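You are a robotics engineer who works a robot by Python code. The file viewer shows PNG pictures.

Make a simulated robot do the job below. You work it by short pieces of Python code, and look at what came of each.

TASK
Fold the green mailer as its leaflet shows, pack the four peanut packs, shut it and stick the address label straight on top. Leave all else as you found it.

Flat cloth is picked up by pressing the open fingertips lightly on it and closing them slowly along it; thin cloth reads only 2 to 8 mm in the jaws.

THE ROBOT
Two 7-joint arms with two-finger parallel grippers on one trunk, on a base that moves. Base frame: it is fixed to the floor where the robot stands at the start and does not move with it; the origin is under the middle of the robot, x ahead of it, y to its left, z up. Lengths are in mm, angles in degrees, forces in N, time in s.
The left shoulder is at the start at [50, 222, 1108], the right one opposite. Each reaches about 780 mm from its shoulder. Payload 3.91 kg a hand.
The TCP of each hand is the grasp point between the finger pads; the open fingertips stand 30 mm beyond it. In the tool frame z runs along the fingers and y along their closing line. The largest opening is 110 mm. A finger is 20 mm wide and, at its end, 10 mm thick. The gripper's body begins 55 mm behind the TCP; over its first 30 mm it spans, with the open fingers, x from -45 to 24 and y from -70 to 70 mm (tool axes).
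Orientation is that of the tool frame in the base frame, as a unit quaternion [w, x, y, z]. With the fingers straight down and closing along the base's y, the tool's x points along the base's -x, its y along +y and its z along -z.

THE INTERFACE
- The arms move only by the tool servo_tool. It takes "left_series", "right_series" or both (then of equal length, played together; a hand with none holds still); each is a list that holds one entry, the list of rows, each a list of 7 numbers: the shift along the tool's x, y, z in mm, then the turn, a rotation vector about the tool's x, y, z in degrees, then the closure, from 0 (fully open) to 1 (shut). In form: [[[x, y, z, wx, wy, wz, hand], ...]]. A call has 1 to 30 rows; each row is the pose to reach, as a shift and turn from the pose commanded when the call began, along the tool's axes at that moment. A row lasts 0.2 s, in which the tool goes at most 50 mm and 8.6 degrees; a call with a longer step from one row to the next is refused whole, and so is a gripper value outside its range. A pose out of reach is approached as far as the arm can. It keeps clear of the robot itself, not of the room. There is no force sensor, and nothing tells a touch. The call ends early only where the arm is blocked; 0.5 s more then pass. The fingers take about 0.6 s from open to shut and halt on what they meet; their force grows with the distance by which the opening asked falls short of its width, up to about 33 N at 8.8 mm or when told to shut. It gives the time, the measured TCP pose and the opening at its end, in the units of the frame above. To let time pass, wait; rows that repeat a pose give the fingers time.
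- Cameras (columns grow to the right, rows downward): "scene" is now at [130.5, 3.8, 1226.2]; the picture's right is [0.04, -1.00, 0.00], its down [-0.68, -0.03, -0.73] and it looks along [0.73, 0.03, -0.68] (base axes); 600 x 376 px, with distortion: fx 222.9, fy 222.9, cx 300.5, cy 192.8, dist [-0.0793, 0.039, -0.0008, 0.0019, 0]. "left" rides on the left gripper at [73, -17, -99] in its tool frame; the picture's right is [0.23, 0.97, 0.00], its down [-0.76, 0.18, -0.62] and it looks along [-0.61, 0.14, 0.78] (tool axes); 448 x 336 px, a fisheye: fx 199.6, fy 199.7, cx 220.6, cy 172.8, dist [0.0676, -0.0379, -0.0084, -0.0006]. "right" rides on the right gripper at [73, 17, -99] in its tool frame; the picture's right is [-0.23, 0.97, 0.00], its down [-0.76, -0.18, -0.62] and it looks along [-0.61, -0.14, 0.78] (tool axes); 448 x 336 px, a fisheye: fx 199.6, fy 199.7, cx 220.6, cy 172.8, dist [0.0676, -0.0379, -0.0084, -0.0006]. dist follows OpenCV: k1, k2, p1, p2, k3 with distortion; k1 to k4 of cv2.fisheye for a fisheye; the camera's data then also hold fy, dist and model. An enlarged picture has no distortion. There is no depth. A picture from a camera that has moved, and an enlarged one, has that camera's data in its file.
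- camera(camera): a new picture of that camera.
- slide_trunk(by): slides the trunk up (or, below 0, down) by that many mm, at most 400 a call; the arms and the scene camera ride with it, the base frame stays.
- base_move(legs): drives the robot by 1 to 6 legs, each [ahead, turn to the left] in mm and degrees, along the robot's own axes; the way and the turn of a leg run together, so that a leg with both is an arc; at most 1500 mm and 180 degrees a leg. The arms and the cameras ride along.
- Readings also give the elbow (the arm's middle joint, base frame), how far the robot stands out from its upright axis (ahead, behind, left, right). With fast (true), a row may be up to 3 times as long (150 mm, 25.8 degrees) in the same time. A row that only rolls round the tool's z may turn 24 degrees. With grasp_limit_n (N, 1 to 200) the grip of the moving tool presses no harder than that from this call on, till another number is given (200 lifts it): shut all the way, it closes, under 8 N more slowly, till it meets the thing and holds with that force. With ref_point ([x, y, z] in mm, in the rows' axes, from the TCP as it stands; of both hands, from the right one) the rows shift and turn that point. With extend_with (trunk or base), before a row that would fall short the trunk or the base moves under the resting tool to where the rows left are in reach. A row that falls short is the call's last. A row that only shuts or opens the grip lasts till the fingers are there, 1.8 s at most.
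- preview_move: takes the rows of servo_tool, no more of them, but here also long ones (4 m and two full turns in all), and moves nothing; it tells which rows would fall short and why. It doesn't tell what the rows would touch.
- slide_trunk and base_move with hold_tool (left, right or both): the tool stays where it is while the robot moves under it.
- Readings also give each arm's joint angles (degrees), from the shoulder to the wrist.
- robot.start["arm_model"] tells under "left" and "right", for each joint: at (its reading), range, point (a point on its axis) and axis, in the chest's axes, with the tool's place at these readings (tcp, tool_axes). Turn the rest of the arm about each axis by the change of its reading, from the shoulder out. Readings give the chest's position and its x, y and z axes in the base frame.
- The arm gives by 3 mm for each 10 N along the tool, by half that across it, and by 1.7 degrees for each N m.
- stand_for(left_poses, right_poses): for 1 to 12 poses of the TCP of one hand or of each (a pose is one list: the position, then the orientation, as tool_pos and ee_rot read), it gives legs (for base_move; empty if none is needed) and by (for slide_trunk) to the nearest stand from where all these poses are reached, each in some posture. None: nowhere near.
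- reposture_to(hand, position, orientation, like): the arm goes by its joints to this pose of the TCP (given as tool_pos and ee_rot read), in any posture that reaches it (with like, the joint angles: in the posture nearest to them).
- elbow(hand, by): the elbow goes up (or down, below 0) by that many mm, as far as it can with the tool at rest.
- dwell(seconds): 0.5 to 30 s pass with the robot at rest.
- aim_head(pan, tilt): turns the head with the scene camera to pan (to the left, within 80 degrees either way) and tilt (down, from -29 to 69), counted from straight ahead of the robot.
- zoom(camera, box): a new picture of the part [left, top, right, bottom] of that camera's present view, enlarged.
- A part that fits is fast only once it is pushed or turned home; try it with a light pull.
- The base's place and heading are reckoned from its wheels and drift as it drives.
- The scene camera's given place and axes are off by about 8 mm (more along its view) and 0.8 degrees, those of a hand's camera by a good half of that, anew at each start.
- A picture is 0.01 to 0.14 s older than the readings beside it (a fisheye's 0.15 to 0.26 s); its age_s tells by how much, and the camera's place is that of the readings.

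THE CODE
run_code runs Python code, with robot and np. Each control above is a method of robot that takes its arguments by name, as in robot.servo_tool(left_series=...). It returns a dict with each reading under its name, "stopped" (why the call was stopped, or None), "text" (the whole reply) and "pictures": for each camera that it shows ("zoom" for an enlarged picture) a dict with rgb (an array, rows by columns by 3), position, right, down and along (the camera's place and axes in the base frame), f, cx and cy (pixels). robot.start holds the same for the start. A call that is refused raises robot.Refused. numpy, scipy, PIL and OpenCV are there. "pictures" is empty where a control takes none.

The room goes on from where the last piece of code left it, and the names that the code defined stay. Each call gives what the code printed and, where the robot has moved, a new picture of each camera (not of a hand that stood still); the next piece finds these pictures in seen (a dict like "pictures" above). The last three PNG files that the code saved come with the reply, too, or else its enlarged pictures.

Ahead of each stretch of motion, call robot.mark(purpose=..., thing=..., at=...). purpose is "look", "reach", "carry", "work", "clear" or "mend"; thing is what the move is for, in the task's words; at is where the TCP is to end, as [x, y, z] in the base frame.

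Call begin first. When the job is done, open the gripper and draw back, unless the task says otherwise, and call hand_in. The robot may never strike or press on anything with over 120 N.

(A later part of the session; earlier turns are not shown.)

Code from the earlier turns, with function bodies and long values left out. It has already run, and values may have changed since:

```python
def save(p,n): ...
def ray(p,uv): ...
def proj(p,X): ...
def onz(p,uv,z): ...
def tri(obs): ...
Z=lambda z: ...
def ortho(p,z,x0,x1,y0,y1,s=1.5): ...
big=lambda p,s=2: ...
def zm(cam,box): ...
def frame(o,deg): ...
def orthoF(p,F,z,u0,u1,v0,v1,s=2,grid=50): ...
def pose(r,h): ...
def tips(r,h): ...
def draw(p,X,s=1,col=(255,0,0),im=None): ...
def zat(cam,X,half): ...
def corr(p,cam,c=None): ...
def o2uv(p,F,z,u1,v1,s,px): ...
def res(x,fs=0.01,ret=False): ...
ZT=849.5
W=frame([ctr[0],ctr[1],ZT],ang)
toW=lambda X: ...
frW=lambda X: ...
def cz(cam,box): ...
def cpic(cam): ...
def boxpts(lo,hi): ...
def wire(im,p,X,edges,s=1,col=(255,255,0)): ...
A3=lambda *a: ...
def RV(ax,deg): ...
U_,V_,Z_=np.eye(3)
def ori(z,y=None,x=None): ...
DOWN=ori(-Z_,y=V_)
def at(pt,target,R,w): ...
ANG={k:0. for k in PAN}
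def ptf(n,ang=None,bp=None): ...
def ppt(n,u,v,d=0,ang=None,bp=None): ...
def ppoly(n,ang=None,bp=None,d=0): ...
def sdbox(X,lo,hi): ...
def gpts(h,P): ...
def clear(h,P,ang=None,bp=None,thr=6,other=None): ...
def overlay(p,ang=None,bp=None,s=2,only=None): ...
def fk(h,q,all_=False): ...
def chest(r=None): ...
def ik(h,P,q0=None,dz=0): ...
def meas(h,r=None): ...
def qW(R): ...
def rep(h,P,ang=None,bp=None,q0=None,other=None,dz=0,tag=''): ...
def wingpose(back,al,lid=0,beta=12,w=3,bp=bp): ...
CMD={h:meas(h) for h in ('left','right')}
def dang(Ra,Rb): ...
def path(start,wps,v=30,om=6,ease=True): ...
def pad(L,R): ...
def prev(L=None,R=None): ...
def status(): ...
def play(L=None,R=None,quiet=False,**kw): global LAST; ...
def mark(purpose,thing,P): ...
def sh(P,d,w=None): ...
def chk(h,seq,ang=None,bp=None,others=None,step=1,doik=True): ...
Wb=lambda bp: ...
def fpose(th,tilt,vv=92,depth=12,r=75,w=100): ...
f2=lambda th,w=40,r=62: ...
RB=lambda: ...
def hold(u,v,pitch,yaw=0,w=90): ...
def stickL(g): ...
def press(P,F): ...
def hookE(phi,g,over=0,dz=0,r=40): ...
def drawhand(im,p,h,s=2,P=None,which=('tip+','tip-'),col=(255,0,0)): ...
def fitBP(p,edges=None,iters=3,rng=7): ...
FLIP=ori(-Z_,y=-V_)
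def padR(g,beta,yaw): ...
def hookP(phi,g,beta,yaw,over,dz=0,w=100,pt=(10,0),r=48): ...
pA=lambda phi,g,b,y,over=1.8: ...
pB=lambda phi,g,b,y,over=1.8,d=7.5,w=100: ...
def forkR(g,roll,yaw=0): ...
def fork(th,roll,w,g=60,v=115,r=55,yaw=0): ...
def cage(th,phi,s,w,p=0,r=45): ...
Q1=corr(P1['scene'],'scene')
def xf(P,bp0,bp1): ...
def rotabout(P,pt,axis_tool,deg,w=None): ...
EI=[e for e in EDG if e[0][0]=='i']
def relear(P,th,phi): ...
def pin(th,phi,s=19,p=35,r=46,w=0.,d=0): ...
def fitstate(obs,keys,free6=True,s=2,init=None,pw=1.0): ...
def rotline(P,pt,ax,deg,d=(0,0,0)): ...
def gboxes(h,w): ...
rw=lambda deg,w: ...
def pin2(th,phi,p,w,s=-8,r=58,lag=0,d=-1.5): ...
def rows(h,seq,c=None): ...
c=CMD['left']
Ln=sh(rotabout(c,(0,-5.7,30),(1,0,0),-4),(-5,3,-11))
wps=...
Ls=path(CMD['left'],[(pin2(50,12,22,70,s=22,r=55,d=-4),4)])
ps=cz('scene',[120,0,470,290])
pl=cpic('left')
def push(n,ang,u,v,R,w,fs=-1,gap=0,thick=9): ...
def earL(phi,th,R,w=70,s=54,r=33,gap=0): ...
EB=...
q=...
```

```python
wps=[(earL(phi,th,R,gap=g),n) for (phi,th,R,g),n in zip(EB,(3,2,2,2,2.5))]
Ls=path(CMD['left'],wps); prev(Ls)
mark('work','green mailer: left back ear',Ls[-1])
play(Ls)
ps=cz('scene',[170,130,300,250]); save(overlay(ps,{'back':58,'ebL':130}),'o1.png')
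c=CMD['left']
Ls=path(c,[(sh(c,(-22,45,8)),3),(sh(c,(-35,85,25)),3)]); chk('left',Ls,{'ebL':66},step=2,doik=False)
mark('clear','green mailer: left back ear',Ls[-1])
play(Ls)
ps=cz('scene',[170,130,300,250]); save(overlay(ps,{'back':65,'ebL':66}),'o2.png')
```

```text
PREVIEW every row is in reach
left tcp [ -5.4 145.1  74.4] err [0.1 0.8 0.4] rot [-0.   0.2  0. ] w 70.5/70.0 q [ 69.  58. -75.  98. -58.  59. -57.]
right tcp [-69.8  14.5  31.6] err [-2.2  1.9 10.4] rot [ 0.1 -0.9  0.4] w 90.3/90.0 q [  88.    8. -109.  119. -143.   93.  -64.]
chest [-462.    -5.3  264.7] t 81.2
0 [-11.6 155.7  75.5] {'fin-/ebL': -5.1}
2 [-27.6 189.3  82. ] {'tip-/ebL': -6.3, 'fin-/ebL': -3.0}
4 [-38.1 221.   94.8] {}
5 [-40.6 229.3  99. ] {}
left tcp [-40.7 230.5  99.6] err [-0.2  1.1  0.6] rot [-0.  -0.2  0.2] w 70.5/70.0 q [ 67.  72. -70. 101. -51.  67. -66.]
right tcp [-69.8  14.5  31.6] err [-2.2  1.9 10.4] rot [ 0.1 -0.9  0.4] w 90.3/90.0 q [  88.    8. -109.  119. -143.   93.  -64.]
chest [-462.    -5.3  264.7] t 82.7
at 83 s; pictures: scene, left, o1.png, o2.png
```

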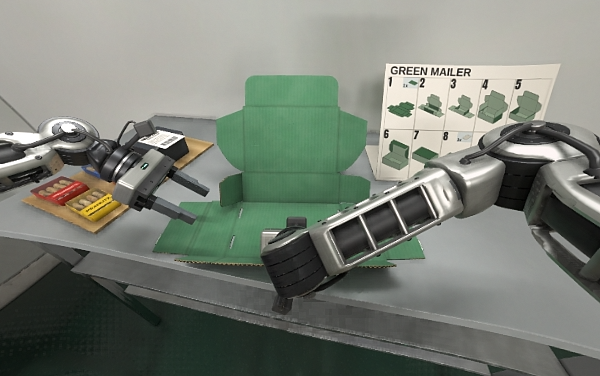

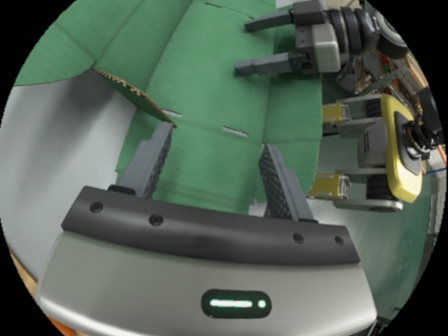

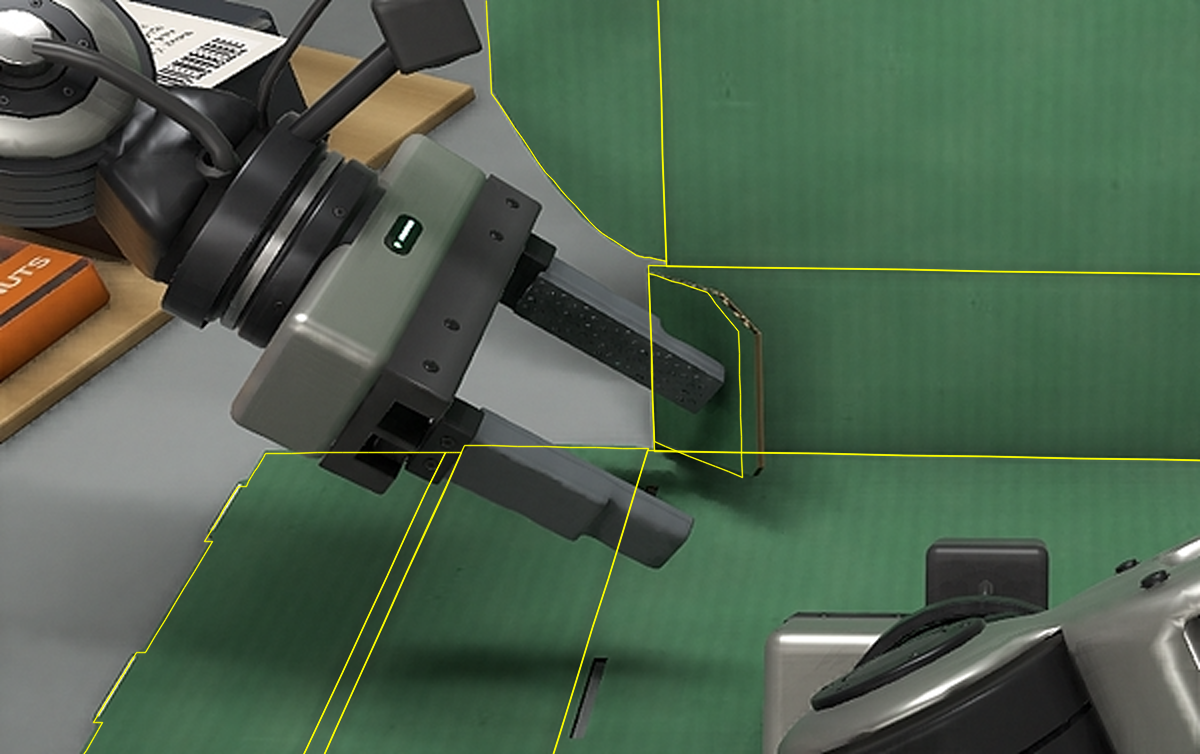

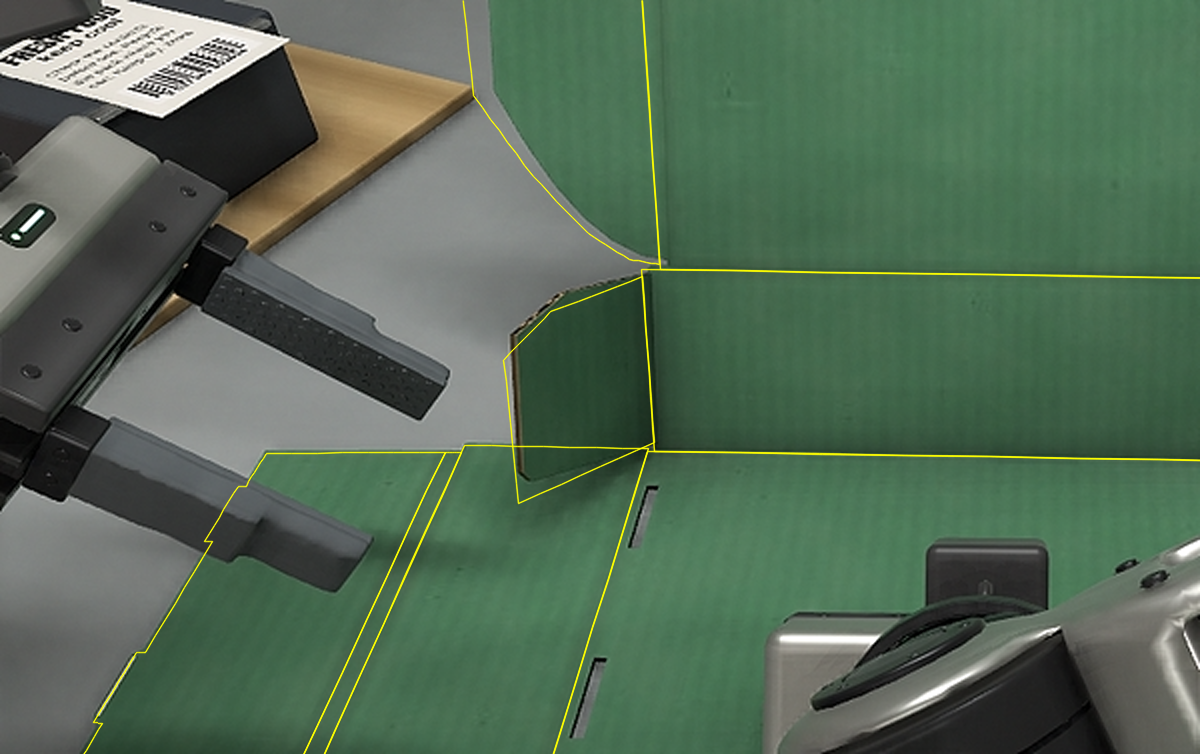

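```python
ANG.update(back=58,ebL=67)
def holdF(u,v,w=90,pitch=0,g=0):
    return at((0,0,30),ppt('base',u,v,1.5),RB()@RV(V_,-pitch)@RV(U_,-g)@FLIP,w)
HL=holdF(22,42)
c=CMD['left']
Ls=path(c,[(sh(HL,(0,25,75)),13),(sh(HL,(0,0,12)),3),(sh(HL,(0,0,-10)),3)])
chk('left',Ls,others=[meas('right')],step=2); prev(Ls)
def frontR(th,pitch,r=63,gap=0,w=70,v=-62): 
    return push('front',{'front':th},-78.6-r,v,RB()@RV(V_,-pitch)@DOWN,w,0,gap)
q=None
for th,pitch,g in ((51,28,6),(70,28,0),(90,25,0),(112,20,0),(134,12,0)):
    q=rep('right',frontR(th,pitch,gap=g),{'front':th},None,q,HL,tag=str(th)); print('    L',{k:v for k,v in clear('left',HL,{'front':th}).items() if 'tip' not in k or 'front' in k})
```

```text
0 tcp [-38.6 225.2  99.7] q [ 68.  72. -71. 103. -54.  65. -58.] err 0.0 {}
2 tcp [-33.5 213.9 101.2] q [ 72.  71. -73. 108. -64.  63. -38.] err 0.0 {}
4 tcp [-27.5 199.3 102.7] q [ 76.  68. -75. 112. -76.  65. -13.] err 0.0 {}
6 tcp [-21.  182.3 104.2] q [ 81.  61. -78. 113. -85.  71.  12.] err 0.0 {}
8 tcp [-14.8 163.9 105.6] q [ 86.  53. -81. 110. -90.  79.  33.] err 0.0 {'tip-/ebL': 1.9}
10 tcp [ -9.3 145.2 106.7] q [ 89.  45. -83. 105. -90.  87.  49.] err 0.0 {'tip-/ebL': 0.3}
12 tcp [ -5.2 127.  107.5] q [ 91.  38. -85. 100. -89.  92.  59.] err 0.0 {}
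14 tcp [ -3.  110.3 108. ] q [ 91.  33. -86.  96. -88.  94.  64.] err 0.0 {}
16 tcp [-2.8 93.9 93. ] q [ 90.  30. -87.  95. -90.  93.  66.] err 0.0 {}
18 tcp [-2.8 80.3 49.5] q [ 86.  28. -90.  93. -94.  89.  67.] err 0.0 {}
20 tcp [-2.8 79.8 31.3] q [ 84.  27. -91.  93. -95.  87.  67.] err 0.0 {'tip+/base': -1.7, 'tip-/base': -1.7, 'tip+/table': 1.3, 'tip-/table': 1.3}
22 tcp [-2.8 79.8 23. ] q [ 84.  27. -91.  93. -96.  86.  67.] err 0.0 {'tip+/base': -5.8, 'tip-/base': -5.8, 'tip+/table': -7.0, 'tip-/table': -7.0}
PREVIEW every row is in reach
51 tcp [-168.5  -27.6   66.1] q [  89.   14.  -97.  137. -120.  100.  -60.] err 0.0 {'tip+/front': 3.2, 'tip-/front': 3.2}
    L {}
70 tcp [-147.6  -27.2   83.3] q [  91.   16.  -94.  134. -117.   99.  -65.] err 0.0 {'tip+/front': 0.1, 'tip-/front': 0.1}
    L {}
90 tcp [-124.5  -26.7   91.7] q [  92.   19.  -92.  129. -113.   96.  -72.] err 0.0 {'tip+/front': 1.0, 'tip-/front': 1.0}
    L {}
112 tcp [-96.2 -26.1  91.4] q [  91.   20.  -90.  121. -109.   93.  -81.] err 0.0 {'tip+/front': 0.0, 'tip-/front': 0.0}
    L {}
134 tcp [-68.9 -25.6  81.1] q [  89.   20.  -89.  111. -102.   91.  -91.] err 0.0 {'tip+/front': 0.5, 'tip-/front': 0.5, 'hand': 17.1}
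    L {}
at 83 s; pictures: scene
```

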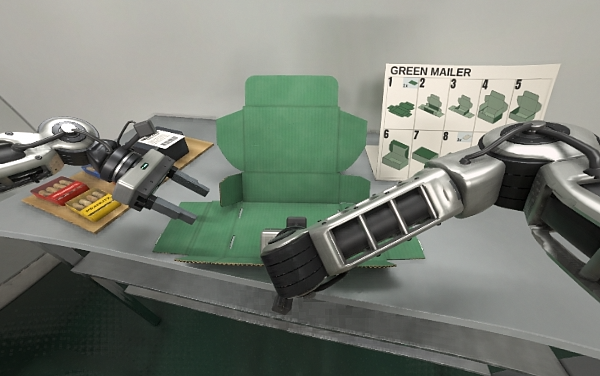

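```python
c=CMD['left']
Ls=path(c,[(sh(HL,(0,32,105)),13),(sh(HL,(0,0,14)),4),(sh(HL,(0,0,-10)),3)])
c=CMD['right']; F0=frontR(51,28,gap=7)
Rs=path(c,[(sh(c,(-4,0,22)),2),((A3(-105,0,100),RB()@RV(V_,-34)@DOWN,80.),4),(sh(F0,(-10,0,32)),4),(F0,3)])
Rs=[c]*(len(Ls)-len(Rs)+2)+Rs
chk('left',Ls,others=Rs,step=3,doik=False); chk('right',Rs[8:],others=Ls[8:],step=2); prev(Ls,Rs)
```

```text
0 [-38.6 225.5 102.1] {}
3 [-30.6 208.2 112. ] {}
6 [-20.9 184.7 121.9] {}
9 [-11.7 158.2 130.4] {}
12 [ -5.  132.  136.2] {}
15 [ -2.8 108.8 136.5] {}
18 [-2.8 84.4 72.5] {}
21 [-2.8 79.8 32.3] {'tip+/base': -0.7, 'tip-/base': -0.7, 'tip+/table': 2.3, 'tip-/table': 2.3}
23 [-2.8 79.8 23. ] {'tip+/base': -5.8, 'tip-/base': -5.8, 'tip+/table': -7.0, 'tip-/table': -7.0}
0 tcp [-67.6  12.6  21.2] q [  87.    8. -109.  118. -143.   92.  -65.] err 0.0 {'tip+/base': -5.0, 'tip-/base': -5.0, 'body/front': 5.4, 'tip+/table': -7.3, 'tip-/table': -7.3}
2 tcp [-67.6  12.6  21.2] q [  87.    8. -109.  118. -143.   92.  -65.] err 0.0 {'tip+/base': -5.0, 'tip-/base': -5.0, 'body/front': 5.4, 'tip+/table': -7.3, 'tip-/table': -7.3}
4 tcp [-67.6  12.6  21.2] q [  87.    8. -109.  118. -143.   92.  -65.] err 0.0 {'tip+/base': -5.0, 'tip-/base': -5.0, 'body/front': 5.4, 'tip+/table': -7.3, 'tip-/table': -7.3}
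6 tcp [-71.6  12.6  43.2] q [  89.    9. -107.  120. -140.   94.  -65.] err 0.0 {}
8 tcp [-84.1   8.5  77.7] q [  92.   11. -100.  123. -131.   96.  -68.] err 0.0 {}
10 tcp [-105.    0.  100.] q [  93.   13.  -94.  126. -121.   98.  -69.] err 0.0 {}
12 tcp [-147.9  -16.    99.3] q [  93.   13.  -92.  133. -116.  101.  -64.] err 0.0 {}
14 tcp [-179.2  -27.6   97.4] q [  92.   13.  -91.  138. -113.  103.  -58.] err 0.0 {}
16 tcp [-172.7  -27.6   74.8] q [  90.   14.  -96.  137. -118.  101.  -59.] err 0.0 {'tip+/front': 2.9, 'tip-/front': 2.9}
17 tcp [-169.2  -27.6   65.4] q [  89.   14.  -97.  137. -120.  100.  -60.] err 0.0 {'tip+/front': 4.2, 'tip-/front': 4.2}
PREVIEW every row is in reach
at 83 s; pictures: scene
```

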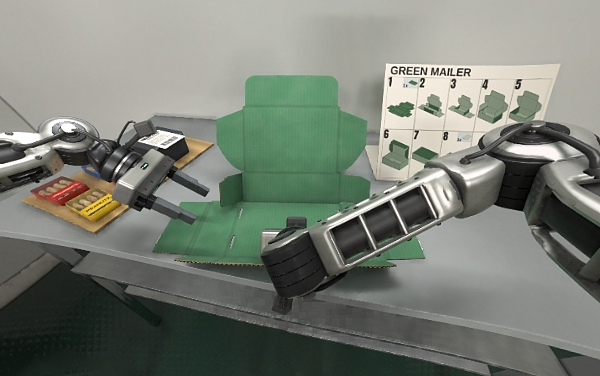

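```python
c=CMD['right']; F0=frontR(50,28,gap=9)
Rs=path(c,[(sh(c,(-4,0,22)),2),((A3(-105,0,102),RB()@RV(V_,-34)@DOWN,80.),4),(sh(F0,(-12,0,36)),4),(F0,3)])
Rs=[c]*(len(Ls)-len(Rs)+2)+Rs
mark('reach','green mailer: front wall',F0)
play(Ls,Rs)
BP=fitBP(cz('scene',[140,125,450,305]),EI,rng=8)
pr=cpic('right'); save(drawhand(overlay(pr),pr,'right'),'o1.png')
```

```text
left tcp [-2.5 79.3 33.3] err [ 0.4 -0.5 10.3] rot [-0.1 -0.4 -0.2] w 89.7/90.0 q [ 86.  28. -93.  93. -94.  86.  67.]
right tcp [-171.5  -25.6   62.1] err [-0.1  2.1 -1.1] rot [ 0.1 -0.3  0.2] w 70.1/70.0 q [  96.   12. -102.  137. -117.   94.  -56.]
chest [-461.7   -6.   263.9] t 88.8
fit [-23.9  37.    1.1] n 58 rms 0.14
at 89 s; pictures: scene, right, left, o1.png
```

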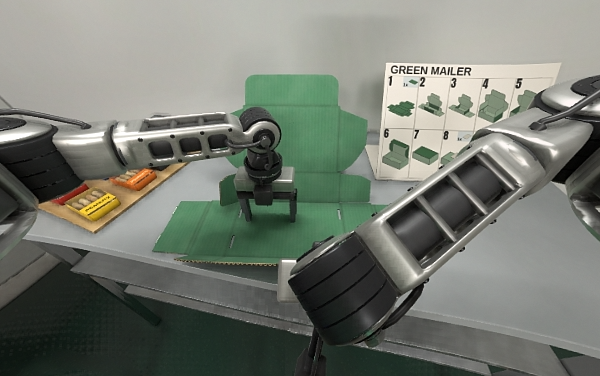

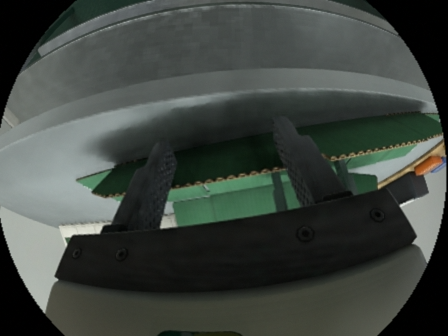

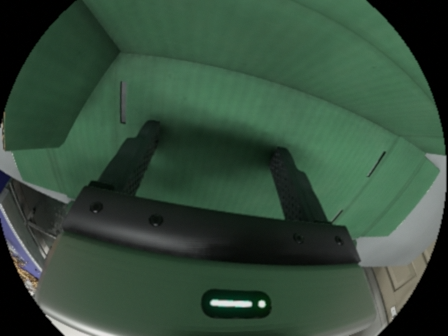

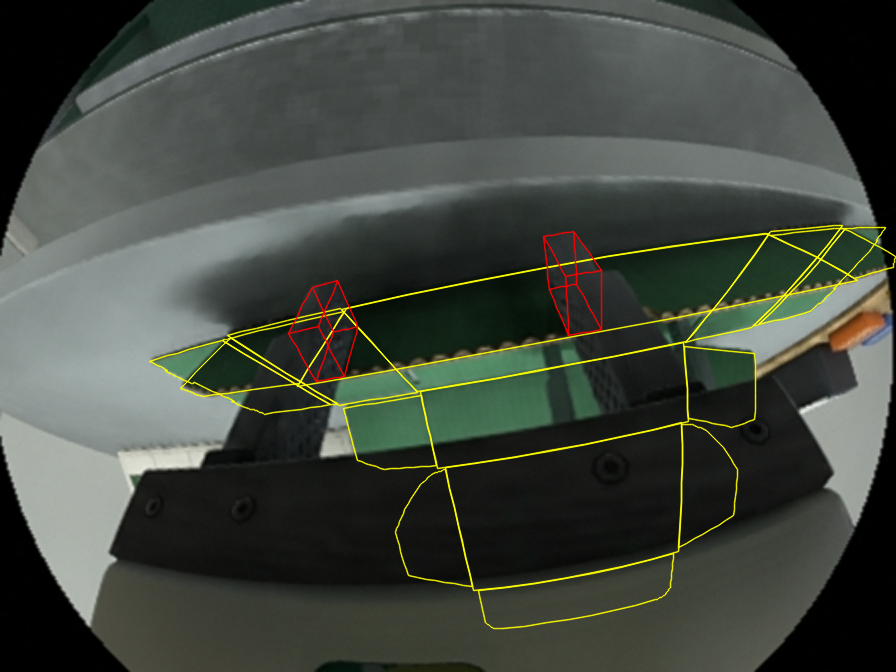

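```python
wps=[(frontR(70,28),2.5),(frontR(92,25),2),(frontR(114,20),2),(frontR(137,12),2.5)]
Rs=path(CMD['right'],wps)
mark('work','green mailer: front wall',Rs[-1])
play(R=Rs)
ps=cz('scene',[170,170,450,290]); save(overlay(ps,{'front':132}),'o1.png')
Rs=path(CMD['right'],[(frontR(105,22),2),(frontR(80,27),2),(frontR(58,28,gap=4,w=50,v=-75),3)])
play(R=Rs)
pr=cpic('right'); ps=cz('scene',[150,170,450,300]); save(overlay(ps,{'front':66}),'o2.png')
```

```text
left tcp [-2.3 79.2 33.3] err [ 0.5 -0.6 10.3] rot [ 0.  -0.3 -0.2] w 89.7/90.0 q [ 86.  27. -93.  93. -94.  86.  67.]
right tcp [-67.2 -25.3  82.6] err [-1.3  0.5  3.9] rot [-0.1  0.1  0.2] w 70.1/70.0 q [ 95.  20. -95. 110. -98.  85. -91.]
chest [-462.1   -6.1  263.9] t 91.0
left tcp [-2.2 79.2 33.3] err [ 0.6 -0.6 10.3] rot [ 0.  -0.2 -0.2] w 89.7/90.0 q [ 86.  27. -93.  93. -94.  86.  67.]
right tcp [-162.3  -40.    73.7] err [-0.6  0.7  0.5] rot [ 0.1  0.  -0.1] w 50.2/50.0 q [  97.   16. -101.  138. -116.   93.  -59.]
chest [-461.7   -6.   263.9] t 92.6
at 93 s; pictures: scene, right, o1.png, o2.png
```

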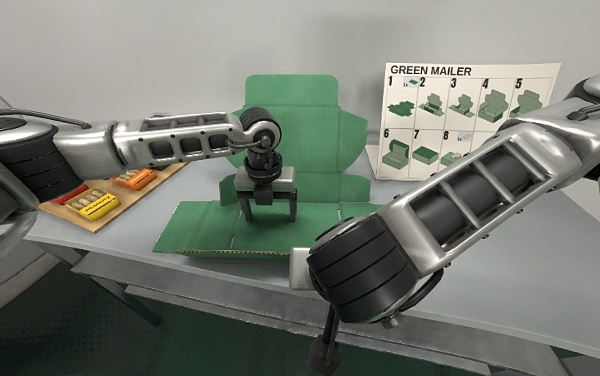

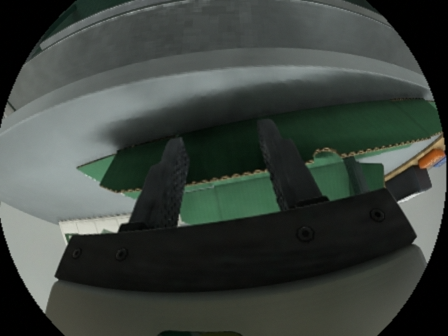

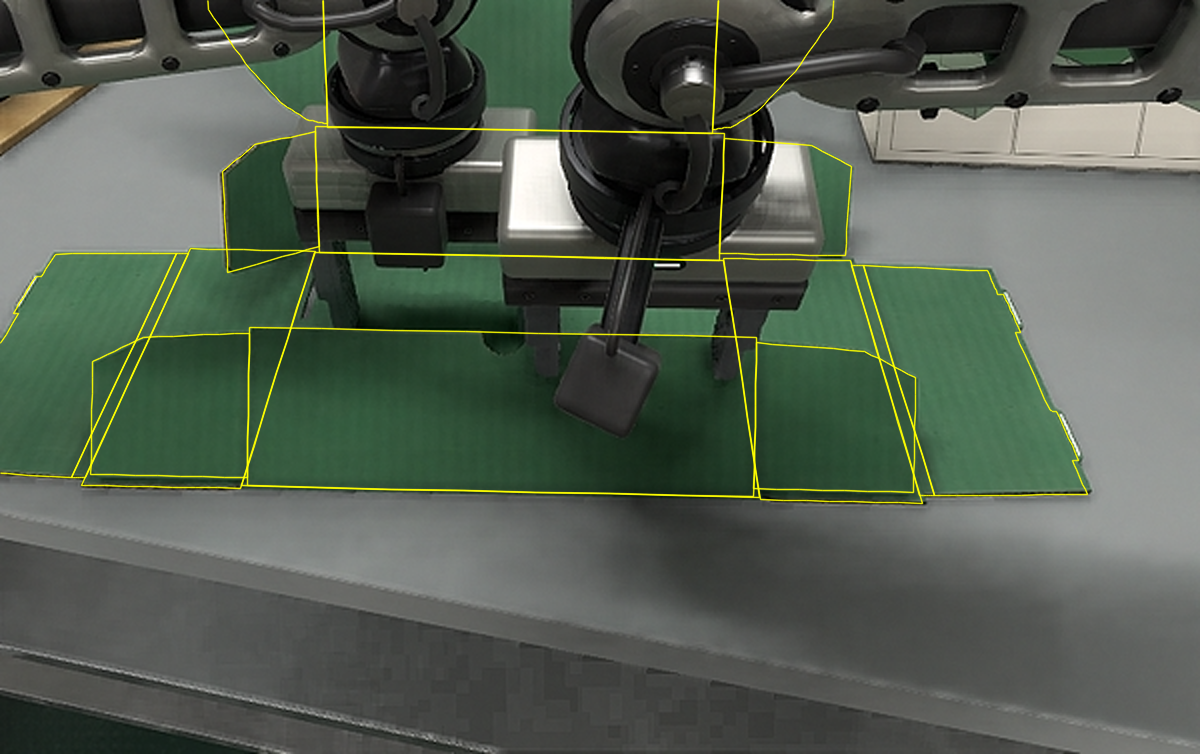

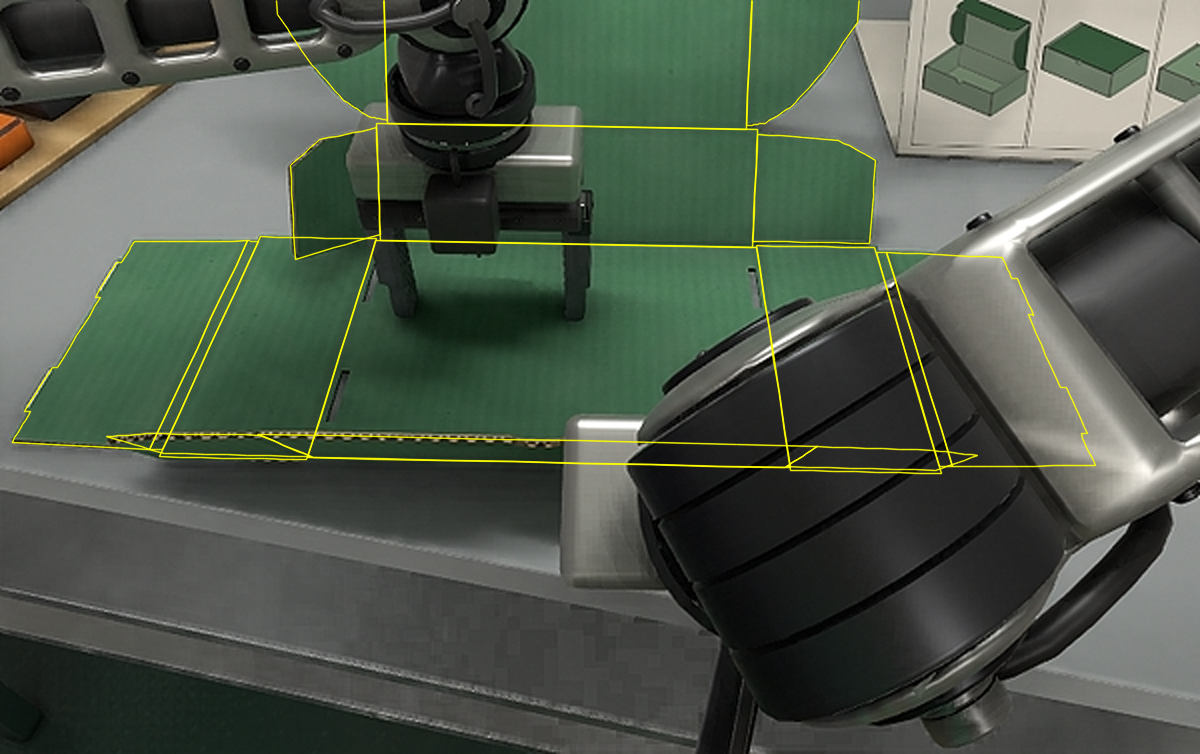

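```python
ANG.update(front=64)
M_=np.diag([1.,-1,1])
def mirR(R): return RB()@M_@RB().T@R@M_
def mir(P):
    o=A3(BP[0],BP[1],0); return (RB()@M_@RB().T@(P[0]-o)+o,mirR(P[1]),P[2])
def ear(name,phi,th,R,s=54,r=33,gap=0):
    wall='front' if name[1]=='f' else 'back'; su=-1 if wall=='front' else 1; sv=1 if name[2]=='L' else -1
    return push(name,{wall:th,name:phi},su*(78.6+r),sv*(119.5+s),R,0,0,gap)
def stk(g,pitch=0,yaw=0): return RB()@RV(Z_,yaw)@RV(V_,-pitch)@RV(U_,-g)@ori(-Z_,y=-U_)
EFR=[(0,64,mirR(stk(30,28)),8),(20,70,mirR(stk(35,22)),0),(50,72,mirR(stk(40,12)),0),(80,68,mirR(stk(45,5)),0),(108,62,mirR(stk(45)),0),(135,57,mirR(stk(45)),0)]
EBR=[(0,58,mirR(stk(62)),14),(20,64,mirR(stk(60)),0),(50,67,mirR(stk(56)),0),(80,64,mirR(stk(52)),0),(108,58,mirR(stk(50)),0),(135,54,mirR(stk(48)),0)]
q=None
for nm,lst,wall in (('efR',EFR,'front'),('ebR',EBR,'back')):
    for phi,th,R,g in lst:
        P=ear(nm,phi,th,R,gap=g); q=rep('right',P,{wall:th,nm:phi,**({'efR':67} if nm=='ebR' else {})},None,q,meas('left'),tag=nm+str(phi)); print('       umax',gpts('right',P)[np.argmax(gpts('right',P)[:,0])])
```

```text
efR0 tcp [-142.3 -153.8   45.9] q [  88.   75. -109.  143. -122.   40.  -22.] err 11.4 {'fin+/efR': 2.9}
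       umax [-106.7 -202.3  104.2]
efR20 tcp [-113.1 -156.5   57.6] q [  91.   74. -106.  137. -102.   39.  -35.] err 0.0 {'tip+/efR': 0.1, 'fin+/efR': 0.6}
       umax [ -69.8 -207.7  107.8]
efR50 tcp [ -82.9 -148.    65.5] q [  89.   68. -101.  124.  -77.   43.  -49.] err 0.0 {'tip+/efR': 0.9}
       umax [ -30.6 -201.6  103. ]
efR80 tcp [ -66.  -124.1   72.5] q [ 86.  61. -97. 116. -65.  45. -53.] err 0.0 {'tip+/efR': -0.0, 'tip-/efR': 2.3}
       umax [  -9.  -179.6   98.7]
efR108 tcp [-67.5 -97.1  77.4] q [ 88.  56. -98. 114. -63.  46. -47.] err 0.0 {'tip+/efR': 2.9, 'tip-/efR': 0.7}
       umax [  -7.8 -185.8  131.8]
efR135 tcp [-80.9 -73.1  74.7] q [ 88.  53. -99. 117. -68.  43. -41.] err 0.0 {'tip+/efR': 5.8, 'tip-/efR': 0.1}
       umax [ -21.3 -161.8  129.1]
ebR0 tcp [  99.5 -160.7   28.8] q [ 69.  35. -77.  51. -40.  73. -93.] err 0.0 {'fin-/ebR': 1.7, 'tip+/table': 5.9, 'tip-/table': 5.9}
       umax [ 159.5 -261.4   54.6]
ebR20 tcp [  68.5 -162.5   48.3] q [ 69.  44. -78.  68. -42.  67. -86.] err 0.0 {'tip-/ebR': -0.2, 'fin-/ebR': 2.6}
       umax [ 128.4 -262.2   77.7]
ebR50 tcp [  40.9 -151.    61.5] q [ 72.  48. -81.  80. -46.  62. -78.] err 0.0 {'tip+/ebR': 5.7, 'tip-/ebR': 0.8}
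       umax [ 100.7 -248.4   97.8]
ebR80 tcp [  25.9 -124.    72.2] q [ 76.  48. -84.  88. -52.  58. -68.] err 0.0 {'tip+/ebR': 2.1, 'tip-/ebR': 0.8}
       umax [  85.7 -218.7  115.3]
ebR108 tcp [ 28.9 -96.1  77.4] q [ 78.  44. -85.  88. -55.  56. -63.] err 0.0 {'tip+/ebR': 0.6, 'tip-/ebR': 2.4}
       umax [  88.7 -189.2  123.8]
ebR135 tcp [ 40.5 -71.3  74.2] q [ 80.  39. -87.  84. -57.  56. -60.] err 0.0 {'tip+/ebR': -0.3, 'tip-/ebR': 5.5}
       umax [ 100.3 -162.7  123.8]
at 93 s; pictures: none, as the robot has not moved
```

```python
ps=cpic('scene'); pp=cz('scene',[370,50,440,190]); save(big(pp),'o1.png')
d=ray(Q1,[(386.3,60.3)])[0]@W[1]; o=toW(Q1['position']); t=(-189.5-o[1])/d[1]; print('leaflet top left',o+t*d)
d=ray(Q1,[(378.3,177.5)])[0]@W[1]; t=(-189.5-o[1])/d[1]; print('bottom left',o+t*d)
print(toW(onz(Q1,[(528,184),(378.3,177.5)],ZT+3)))
```

```text
leaflet top left [ 294.3 -189.5  264.9]
bottom left [ 132.9 -189.5   21.1]
[[ 147.  -612.2    3. ]
 [ 156.1 -198.8    3. ]]
at 93 s; pictures: o1.png
```

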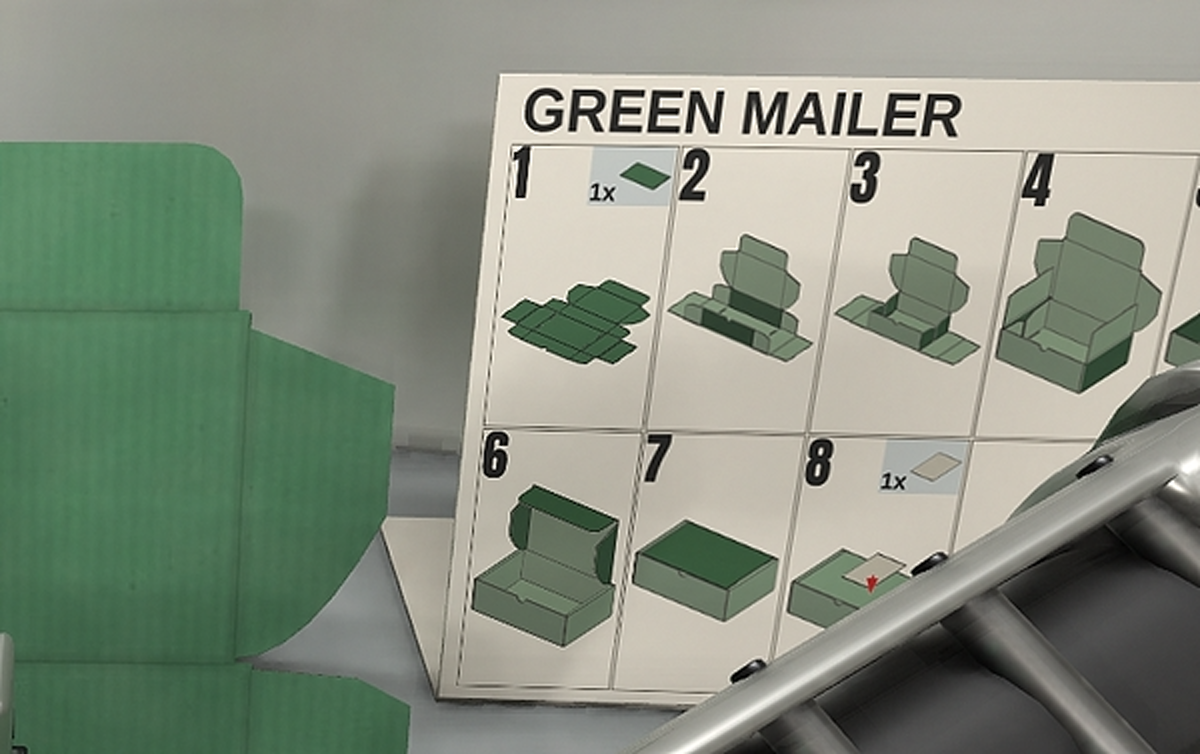

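```python
TRAYF=(A3(165,430,0),RV(Z_,-20))
def env(h,P):
    X=gpts(h,P); out={}
    m=X[:,1]<-180
    if m.any():
        d=((149+0.5*X[m,2]-X[m,0])*0.89).min()
        if d<20: out['leaflet']=round(float(d),1)
    Y=(X-TRAYF[0])@TRAYF[1]
    d=sdbox(Y,(0,-28,0),(112,115,80)).min()
    if d<20: out['dispenser']=round(float(d),1)
    d=sdbox(Y,(-230,-10,0),(0,230,36)).min()
    if d<15: out['packs']=round(float(d),1)
    return out
_clear=clear
def clear(h,P,ang=None,bp=None,thr=6,other=None): return {**_clear(h,P,ang,bp,thr,other),**env(h,P)}
EFR=[(0,64,mirR(stk(20,20)),13,44),(20,70,mirR(stk(28,20)),0,40),(50,72,mirR(stk(38,12)),0,35),(80,68,mirR(stk(45,5)),0,33),(108,62,mirR(stk(45)),0,33),(135,58,mirR(stk(45)),0,33)]
Pf=[ear('efR',phi,th,R,gap=g,r=r_) for phi,th,R,g,r_ in EFR]
Pb=[ear('ebR',phi,th,R,gap=g) for phi,th,R,g in EBR]
c=CMD['right']
mid=((c[0]+Pf[0][0])/2+A3(-10,0,8),mirR(stk(8,24))@RV(Z_,45),20.)
print(dang(c[1],mid[1]),dang(mid[1],Pf[0][1]))
Rs=path(c,[(mid,6),(Pf[0],6)]); chk('right',Rs,step=2)
Rs2=path(Pf[0],[(P,n) for P,n in zip(Pf[1:],(2.5,2,2,2,2.5))])
out1=sh(Pf[-1],(22,-50,5)); out2=(A3(10,-215,62),mirR(stk(56)),0.); out3=sh(Pb[0],(0,-42,12))
Rs3=path(Pf[-1],[(out1,2.5),(out2,3),(out3,3.5),(Pb[0],2.5)]); chk('right',Rs3,{'efR':67},step=1,doik=False)
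Rs4=path(Pb[0],[(P,n) for P,n in zip(Pb[1:],(2.5,2,2,2,2.5))])
prev(R=Rs+Rs2+Rs3+Rs4)
```

```text
135.4231141008141 45.710311627441335
0 tcp [-161.8  -41.7   73.2] q [  96.   17. -100.  138. -116.   94.  -55.] err 0.0 {}
2 tcp [-162.3  -44.7   73.2] q [  94.   18.  -99.  138. -116.   95.  -45.] err 0.0 {'tip+/front': 2.9}
4 tcp [-162.8  -48.5   73.2] q [  92.   20.  -97.  138. -116.   97.  -33.] err 0.0 {'tip+/front': -1.9}
6 tcp [-163.2  -53.1   73.2] q [  89.   21.  -94.  139. -116.   98.  -20.] err 0.0 {'tip+/front': -3.8}
8 tcp [-163.7  -58.2   73.2] q [  87.   24.  -92.  139. -116.   99.   -6.] err 0.0 {'tip+/front': -4.7}
10 tcp [-164.1  -63.7   73.2] q [  84.   26.  -89.  140. -117.  100.    9.] err 0.0 {'tip+/front': -3.9}
12 tcp [-164.5  -69.5   73.2] q [  81.   28.  -87.  142. -118.  100.   22.] err 0.0 {'tip+/front': -1.4, 'tip+/efR': 3.5}
14 tcp [-164.9  -75.4   73.2] q [  78.   31.  -84.  143. -119.  101.   34.] err 0.0 {'tip+/front': -0.5, 'tip+/efR': 3.6}
16 tcp [-165.1  -81.3   73.2] q [  83.   33.  -89.  143. -117.   95.   47.] err 4.9 {'tip+/front': 1.4, 'tip+/efR': 2.3}
18 tcp [-165.3  -87.    73.2] q [  95.   34.  -99.  143. -115.   85.   58.] err 9.8 {'tip+/front': 5.6, 'tip+/efR': 3.5}
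20 tcp [-165.5  -92.4   73.2] q [ 109.   33. -111.  143. -112.   72.   66.] err 14.4 {'tip+/efR': 5.0}
22 tcp [-165.4  -97.4   73.1] q [ 124.   27. -125.  143. -111.   57.   71.] err 18.4 {'tip+/efR': 5.8}
24 tcp [-164.7 -103.    72.4] q [ 141.   14. -141.  143. -114.   34.   80.] err 22.0 {}
26 tcp [-163.6 -109.    71.2] q [ 144.   12. -146.  143. -118.   28.   80.] err 24.9 {}
28 tcp [-162.  -115.2   69.6] q [ 141.   18. -146.  143. -118.   31.   70.] err 26.7 {}
30 tcp [-160.1 -121.4   67.8] q [ 138.   25. -146.  143. -118.   32.   59.] err 27.2 {}
32 tcp [-158.  -127.5   65.7] q [ 136.   31. -146.  143. -118.   33.   47.] err 26.4 {}
34 tcp [-156.  -133.2   63.6] q [ 134.   37. -146.  143. -117.   34.   36.] err 24.4 {}
36 tcp [-154.  -138.3   61.6] q [ 133.   42. -146.  143. -116.   34.   26.] err 21.5 {'fin+/efR': 5.9}
38 tcp [-152.1 -142.7   59.9] q [ 132.   45. -146.  143. -115.   35.   16.] err 18.4 {'fin+/efR': 4.9}
40 tcp [-150.7 -146.2   58.4] q [ 131.   48. -146.  143. -114.   35.    8.] err 15.3 {'fin+/efR': 4.7}
42 tcp [-149.6 -148.5   57.4] q [ 131.   50. -146.  143. -114.   35.    3.] err 13.0 {'fin+/efR': 5.1}
43 tcp [-149.3 -149.2   57.1] q [ 131.   50. -146.  143. -113.   35.    1.] err 12.2 {'fin+/efR': 5.1}
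0 [-75.2 -86.3  76.8] {'fin+/efR': -0.7, 'fin-/efR': -4.0}
1 [ -65.2 -108.6   78.9] {'tip+/efR': -2.3, 'tip-/efR': -5.3, 'fin+/efR': -6.0, 'fin-/efR': -7.9}
2 [ -52.4 -134.    78.9] {'tip+/efR': -2.1, 'tip-/efR': -4.0}
3 [ -32.4 -171.3   74.1] {}
4 [  -7.9 -205.1   66.9] {}
5 [  16.5 -214.9   60.5] {}
6 [  47.1 -213.3   54.6] {}
7 [  78.  -209.8   48.6] {}
8 [  97.5 -204.9   42.9] {'leaflet': 14.0}
9 [  99.5 -195.3   37.4] {'leaflet': 9.7}
10 [  99.5 -174.8   31.9] {'leaflet': 7.2}
11 [  99.5 -160.7   28.8] {'fin-/ebR': 1.7, 'tip+/table': 5.9, 'tip-/table': 5.9, 'leaflet': 5.9}
PREVIEW right hand would fall short: row 8, 9, 10, 11, 12, 13, 14, 15, 16, 17, 18 (row 8: joint 4 at its end (1 is at the shoulder); short by 9.0 mm and 12.0 degrees; another posture of the arm reaches the last pose; with extend_with the robot looks for a place from which the rows are in reach)
at 93 s; pictures: scene
```

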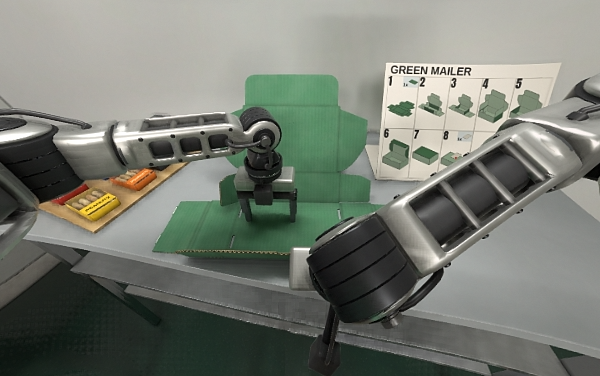

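```python
def oR(g,pitch,roll): return RB()@RV(V_,-pitch)@RV(U_,g)@DOWN@RV(Z_,roll)
print(dang(oR(45,0,90),mirR(stk(45))))
EFR=[(0,64,oR(0,9,0),13,50),(25,76,oR(2,12,8),0,48),(55,76,oR(14,10,28),0,44),(85,70,oR(28,5,52),0,38),(110,63,oR(38,0,72),0,35),(135,58,oR(45,0,88),0,33)]
Pf=[ear('efR',phi,th,R,gap=g,r=r_) for phi,th,R,g,r_ in EFR]
EBR[0]=(0,58,mirR(stk(60,3)),10); Pb=[ear('ebR',phi,th,R,gap=g,s=58 if phi==0 else 54) for phi,th,R,g in EBR]
q=None
for P,e in zip(Pf,EFR): q=rep('right',P,{'front':e[1],'efR':e[0]},None,q,meas('left'),tag=str(e[0]))
c=CMD['right']
Rs=path(c,[((A3(-158,-90,78),oR(0,16,0),10.),3),(Pf[0],3)]); chk('right',Rs,step=1)
Rs2=path(Pf[0],[(P,n) for P,n in zip(Pf[1:],(2.5,3,3.5,3,3))])
out1=sh(Pf[-1],(26,-50,5)); out2=(A3(10,-215,62),mirR(stk(56)),0.); out3=sh(Pb[0],(0,-36,14))
Rs3=path(Pf[-1],[(out1,2.5),(out2,3),(out3,3.5),(Pb[0],2.5)]); chk('right',Rs3[6:],{'efR':67},step=1,doik=False)
Rs4=path(Pb[0],[(P,n) for P,n in zip(Pb[1:],(2.5,2,2,2,2.5))])
prev(R=Rs+Rs2+Rs3+Rs4)
```

```text
1.28136822696219e-14
0 tcp [-147.4 -138.9   65.5] q [  95.   45.  -98.  137. -100.   84.  -89.] err 0.0 {'tip+/efR': 5.7, 'fin+/efR': 5.7}
25 tcp [-107.9 -140.4   79.7] q [  96.   46.  -96.  131. -100.   82.  -88.] err 0.0 {'tip+/efR': -0.4, 'tip-/efR': 4.7, 'fin+/efR': 4.0}
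55 tcp [ -78.5 -131.3   82. ] q [ 92.  51. -93. 125. -95.  72. -80.] err 0.0 {'tip+/efR': -0.1, 'fin+/efR': 3.6}
85 tcp [ -65.5 -115.6   81.6] q [ 87.  53. -89. 118. -83.  62. -68.] err 0.0 {'tip+/efR': 0.8, 'tip-/efR': 5.7}
110 tcp [-67.9 -92.2  80.8] q [ 83.  53. -88. 115. -74.  56. -54.] err 0.0 {'tip+/efR': 1.5, 'tip-/efR': 0.5}
135 tcp [-79.9 -73.2  74.4] q [ 80.  53. -89. 117. -73.  48. -40.] err 0.0 {'tip+/efR': 5.8, 'tip-/efR': 0.2}
0 tcp [-161.1  -52.7   75.3] q [  97.   21. -100.  138. -113.   91.  -63.] err 0.0 {}
1 tcp [-159.7  -71.4   77.2] q [  97.   27.  -98.  139. -108.   89.  -68.] err 0.0 {}
2 tcp [-158.  -90.   78.] q [  97.   32.  -97.  139. -104.   87.  -74.] err 0.0 {}
3 tcp [-154.7 -109.2   75.1] q [  97.   38.  -97.  138. -102.   86.  -80.] err 0.0 {}
4 tcp [-150.2 -128.4   69.4] q [  96.   42.  -98.  138. -100.   85.  -86.] err 0.0 {}
5 tcp [-147.4 -138.9   65.5] q [  96.   45.  -99.  137. -100.   84.  -89.] err 0.0 {'tip+/efR': 5.7, 'fin+/efR': 5.7}
0 [  45.3 -212.8   56.3] {}
1 [  74.8 -208.5   52.1] {}
2 [  93.5 -202.8   47.7] {}
3 [  95.5 -193.4   42.3] {'leaflet': 18.1}
4 [  95.5 -175.9   35.7] {'tip-/ebR': 3.4, 'leaflet': 15.2}
5 [  95.5 -164.3   31.8] {'tip-/ebR': 1.9, 'fin-/ebR': 0.4, 'leaflet': 13.5}
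PREVIEW every row is in reach
at 93 s; pictures: scene
```

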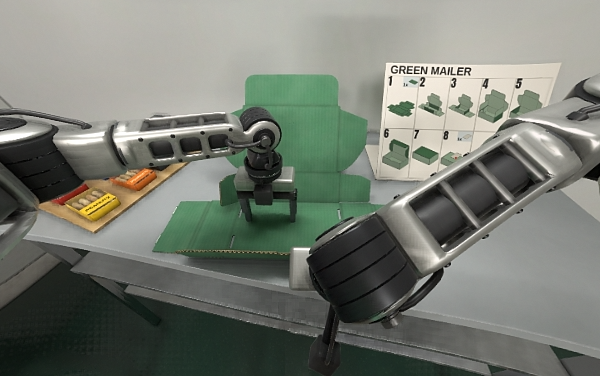

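```python
mark('work','green mailer: right front ear',Pf[-1])
play(R=Rs+Rs2,quiet=True)
ps=cz('scene',[270,160,450,290]); save(overlay(ps,{'front':58,'efR':133}),'o1.png')
Pb[0]=ear('ebR',0,58,mirR(stk(60,3)),gap=12,s=58); out3=sh(Pb[0],(3,-34,10))
Rs3=path(Pf[-1],[(out1,2.5),(out2,3),(out3,3.5)])
mark('reach','green mailer: right back ear',out3)
play(R=Rs3)
ANG.update(efR=67,front=60)
ps=cz('scene',[270,120,470,290]); save(drawhand(overlay(ps),ps,'right'),'o2.png')
pr=cpic('right'); save(drawhand(overlay(pr),pr,'right'),'o3.png')
```

```text
left tcp [-2.2 79.2 33.3] err [ 0.6 -0.6 10.3] rot [ 0.  -0.2 -0.2] w 89.7/90.0 q [ 86.  27. -93.  93. -93.  86.  67.]
right tcp [ 100.  -197.9   42.9] err [-0.1  0.3  2.1] rot [ 0.2  0.1 -0.1] w 0.0/0.0 q [ 70.  39. -76.  52. -42.  75. -95.]
chest [-461.7   -5.9  262.4] t 100.3
at 100 s; pictures: scene, right, o1.png, o2.png, o3.png
```

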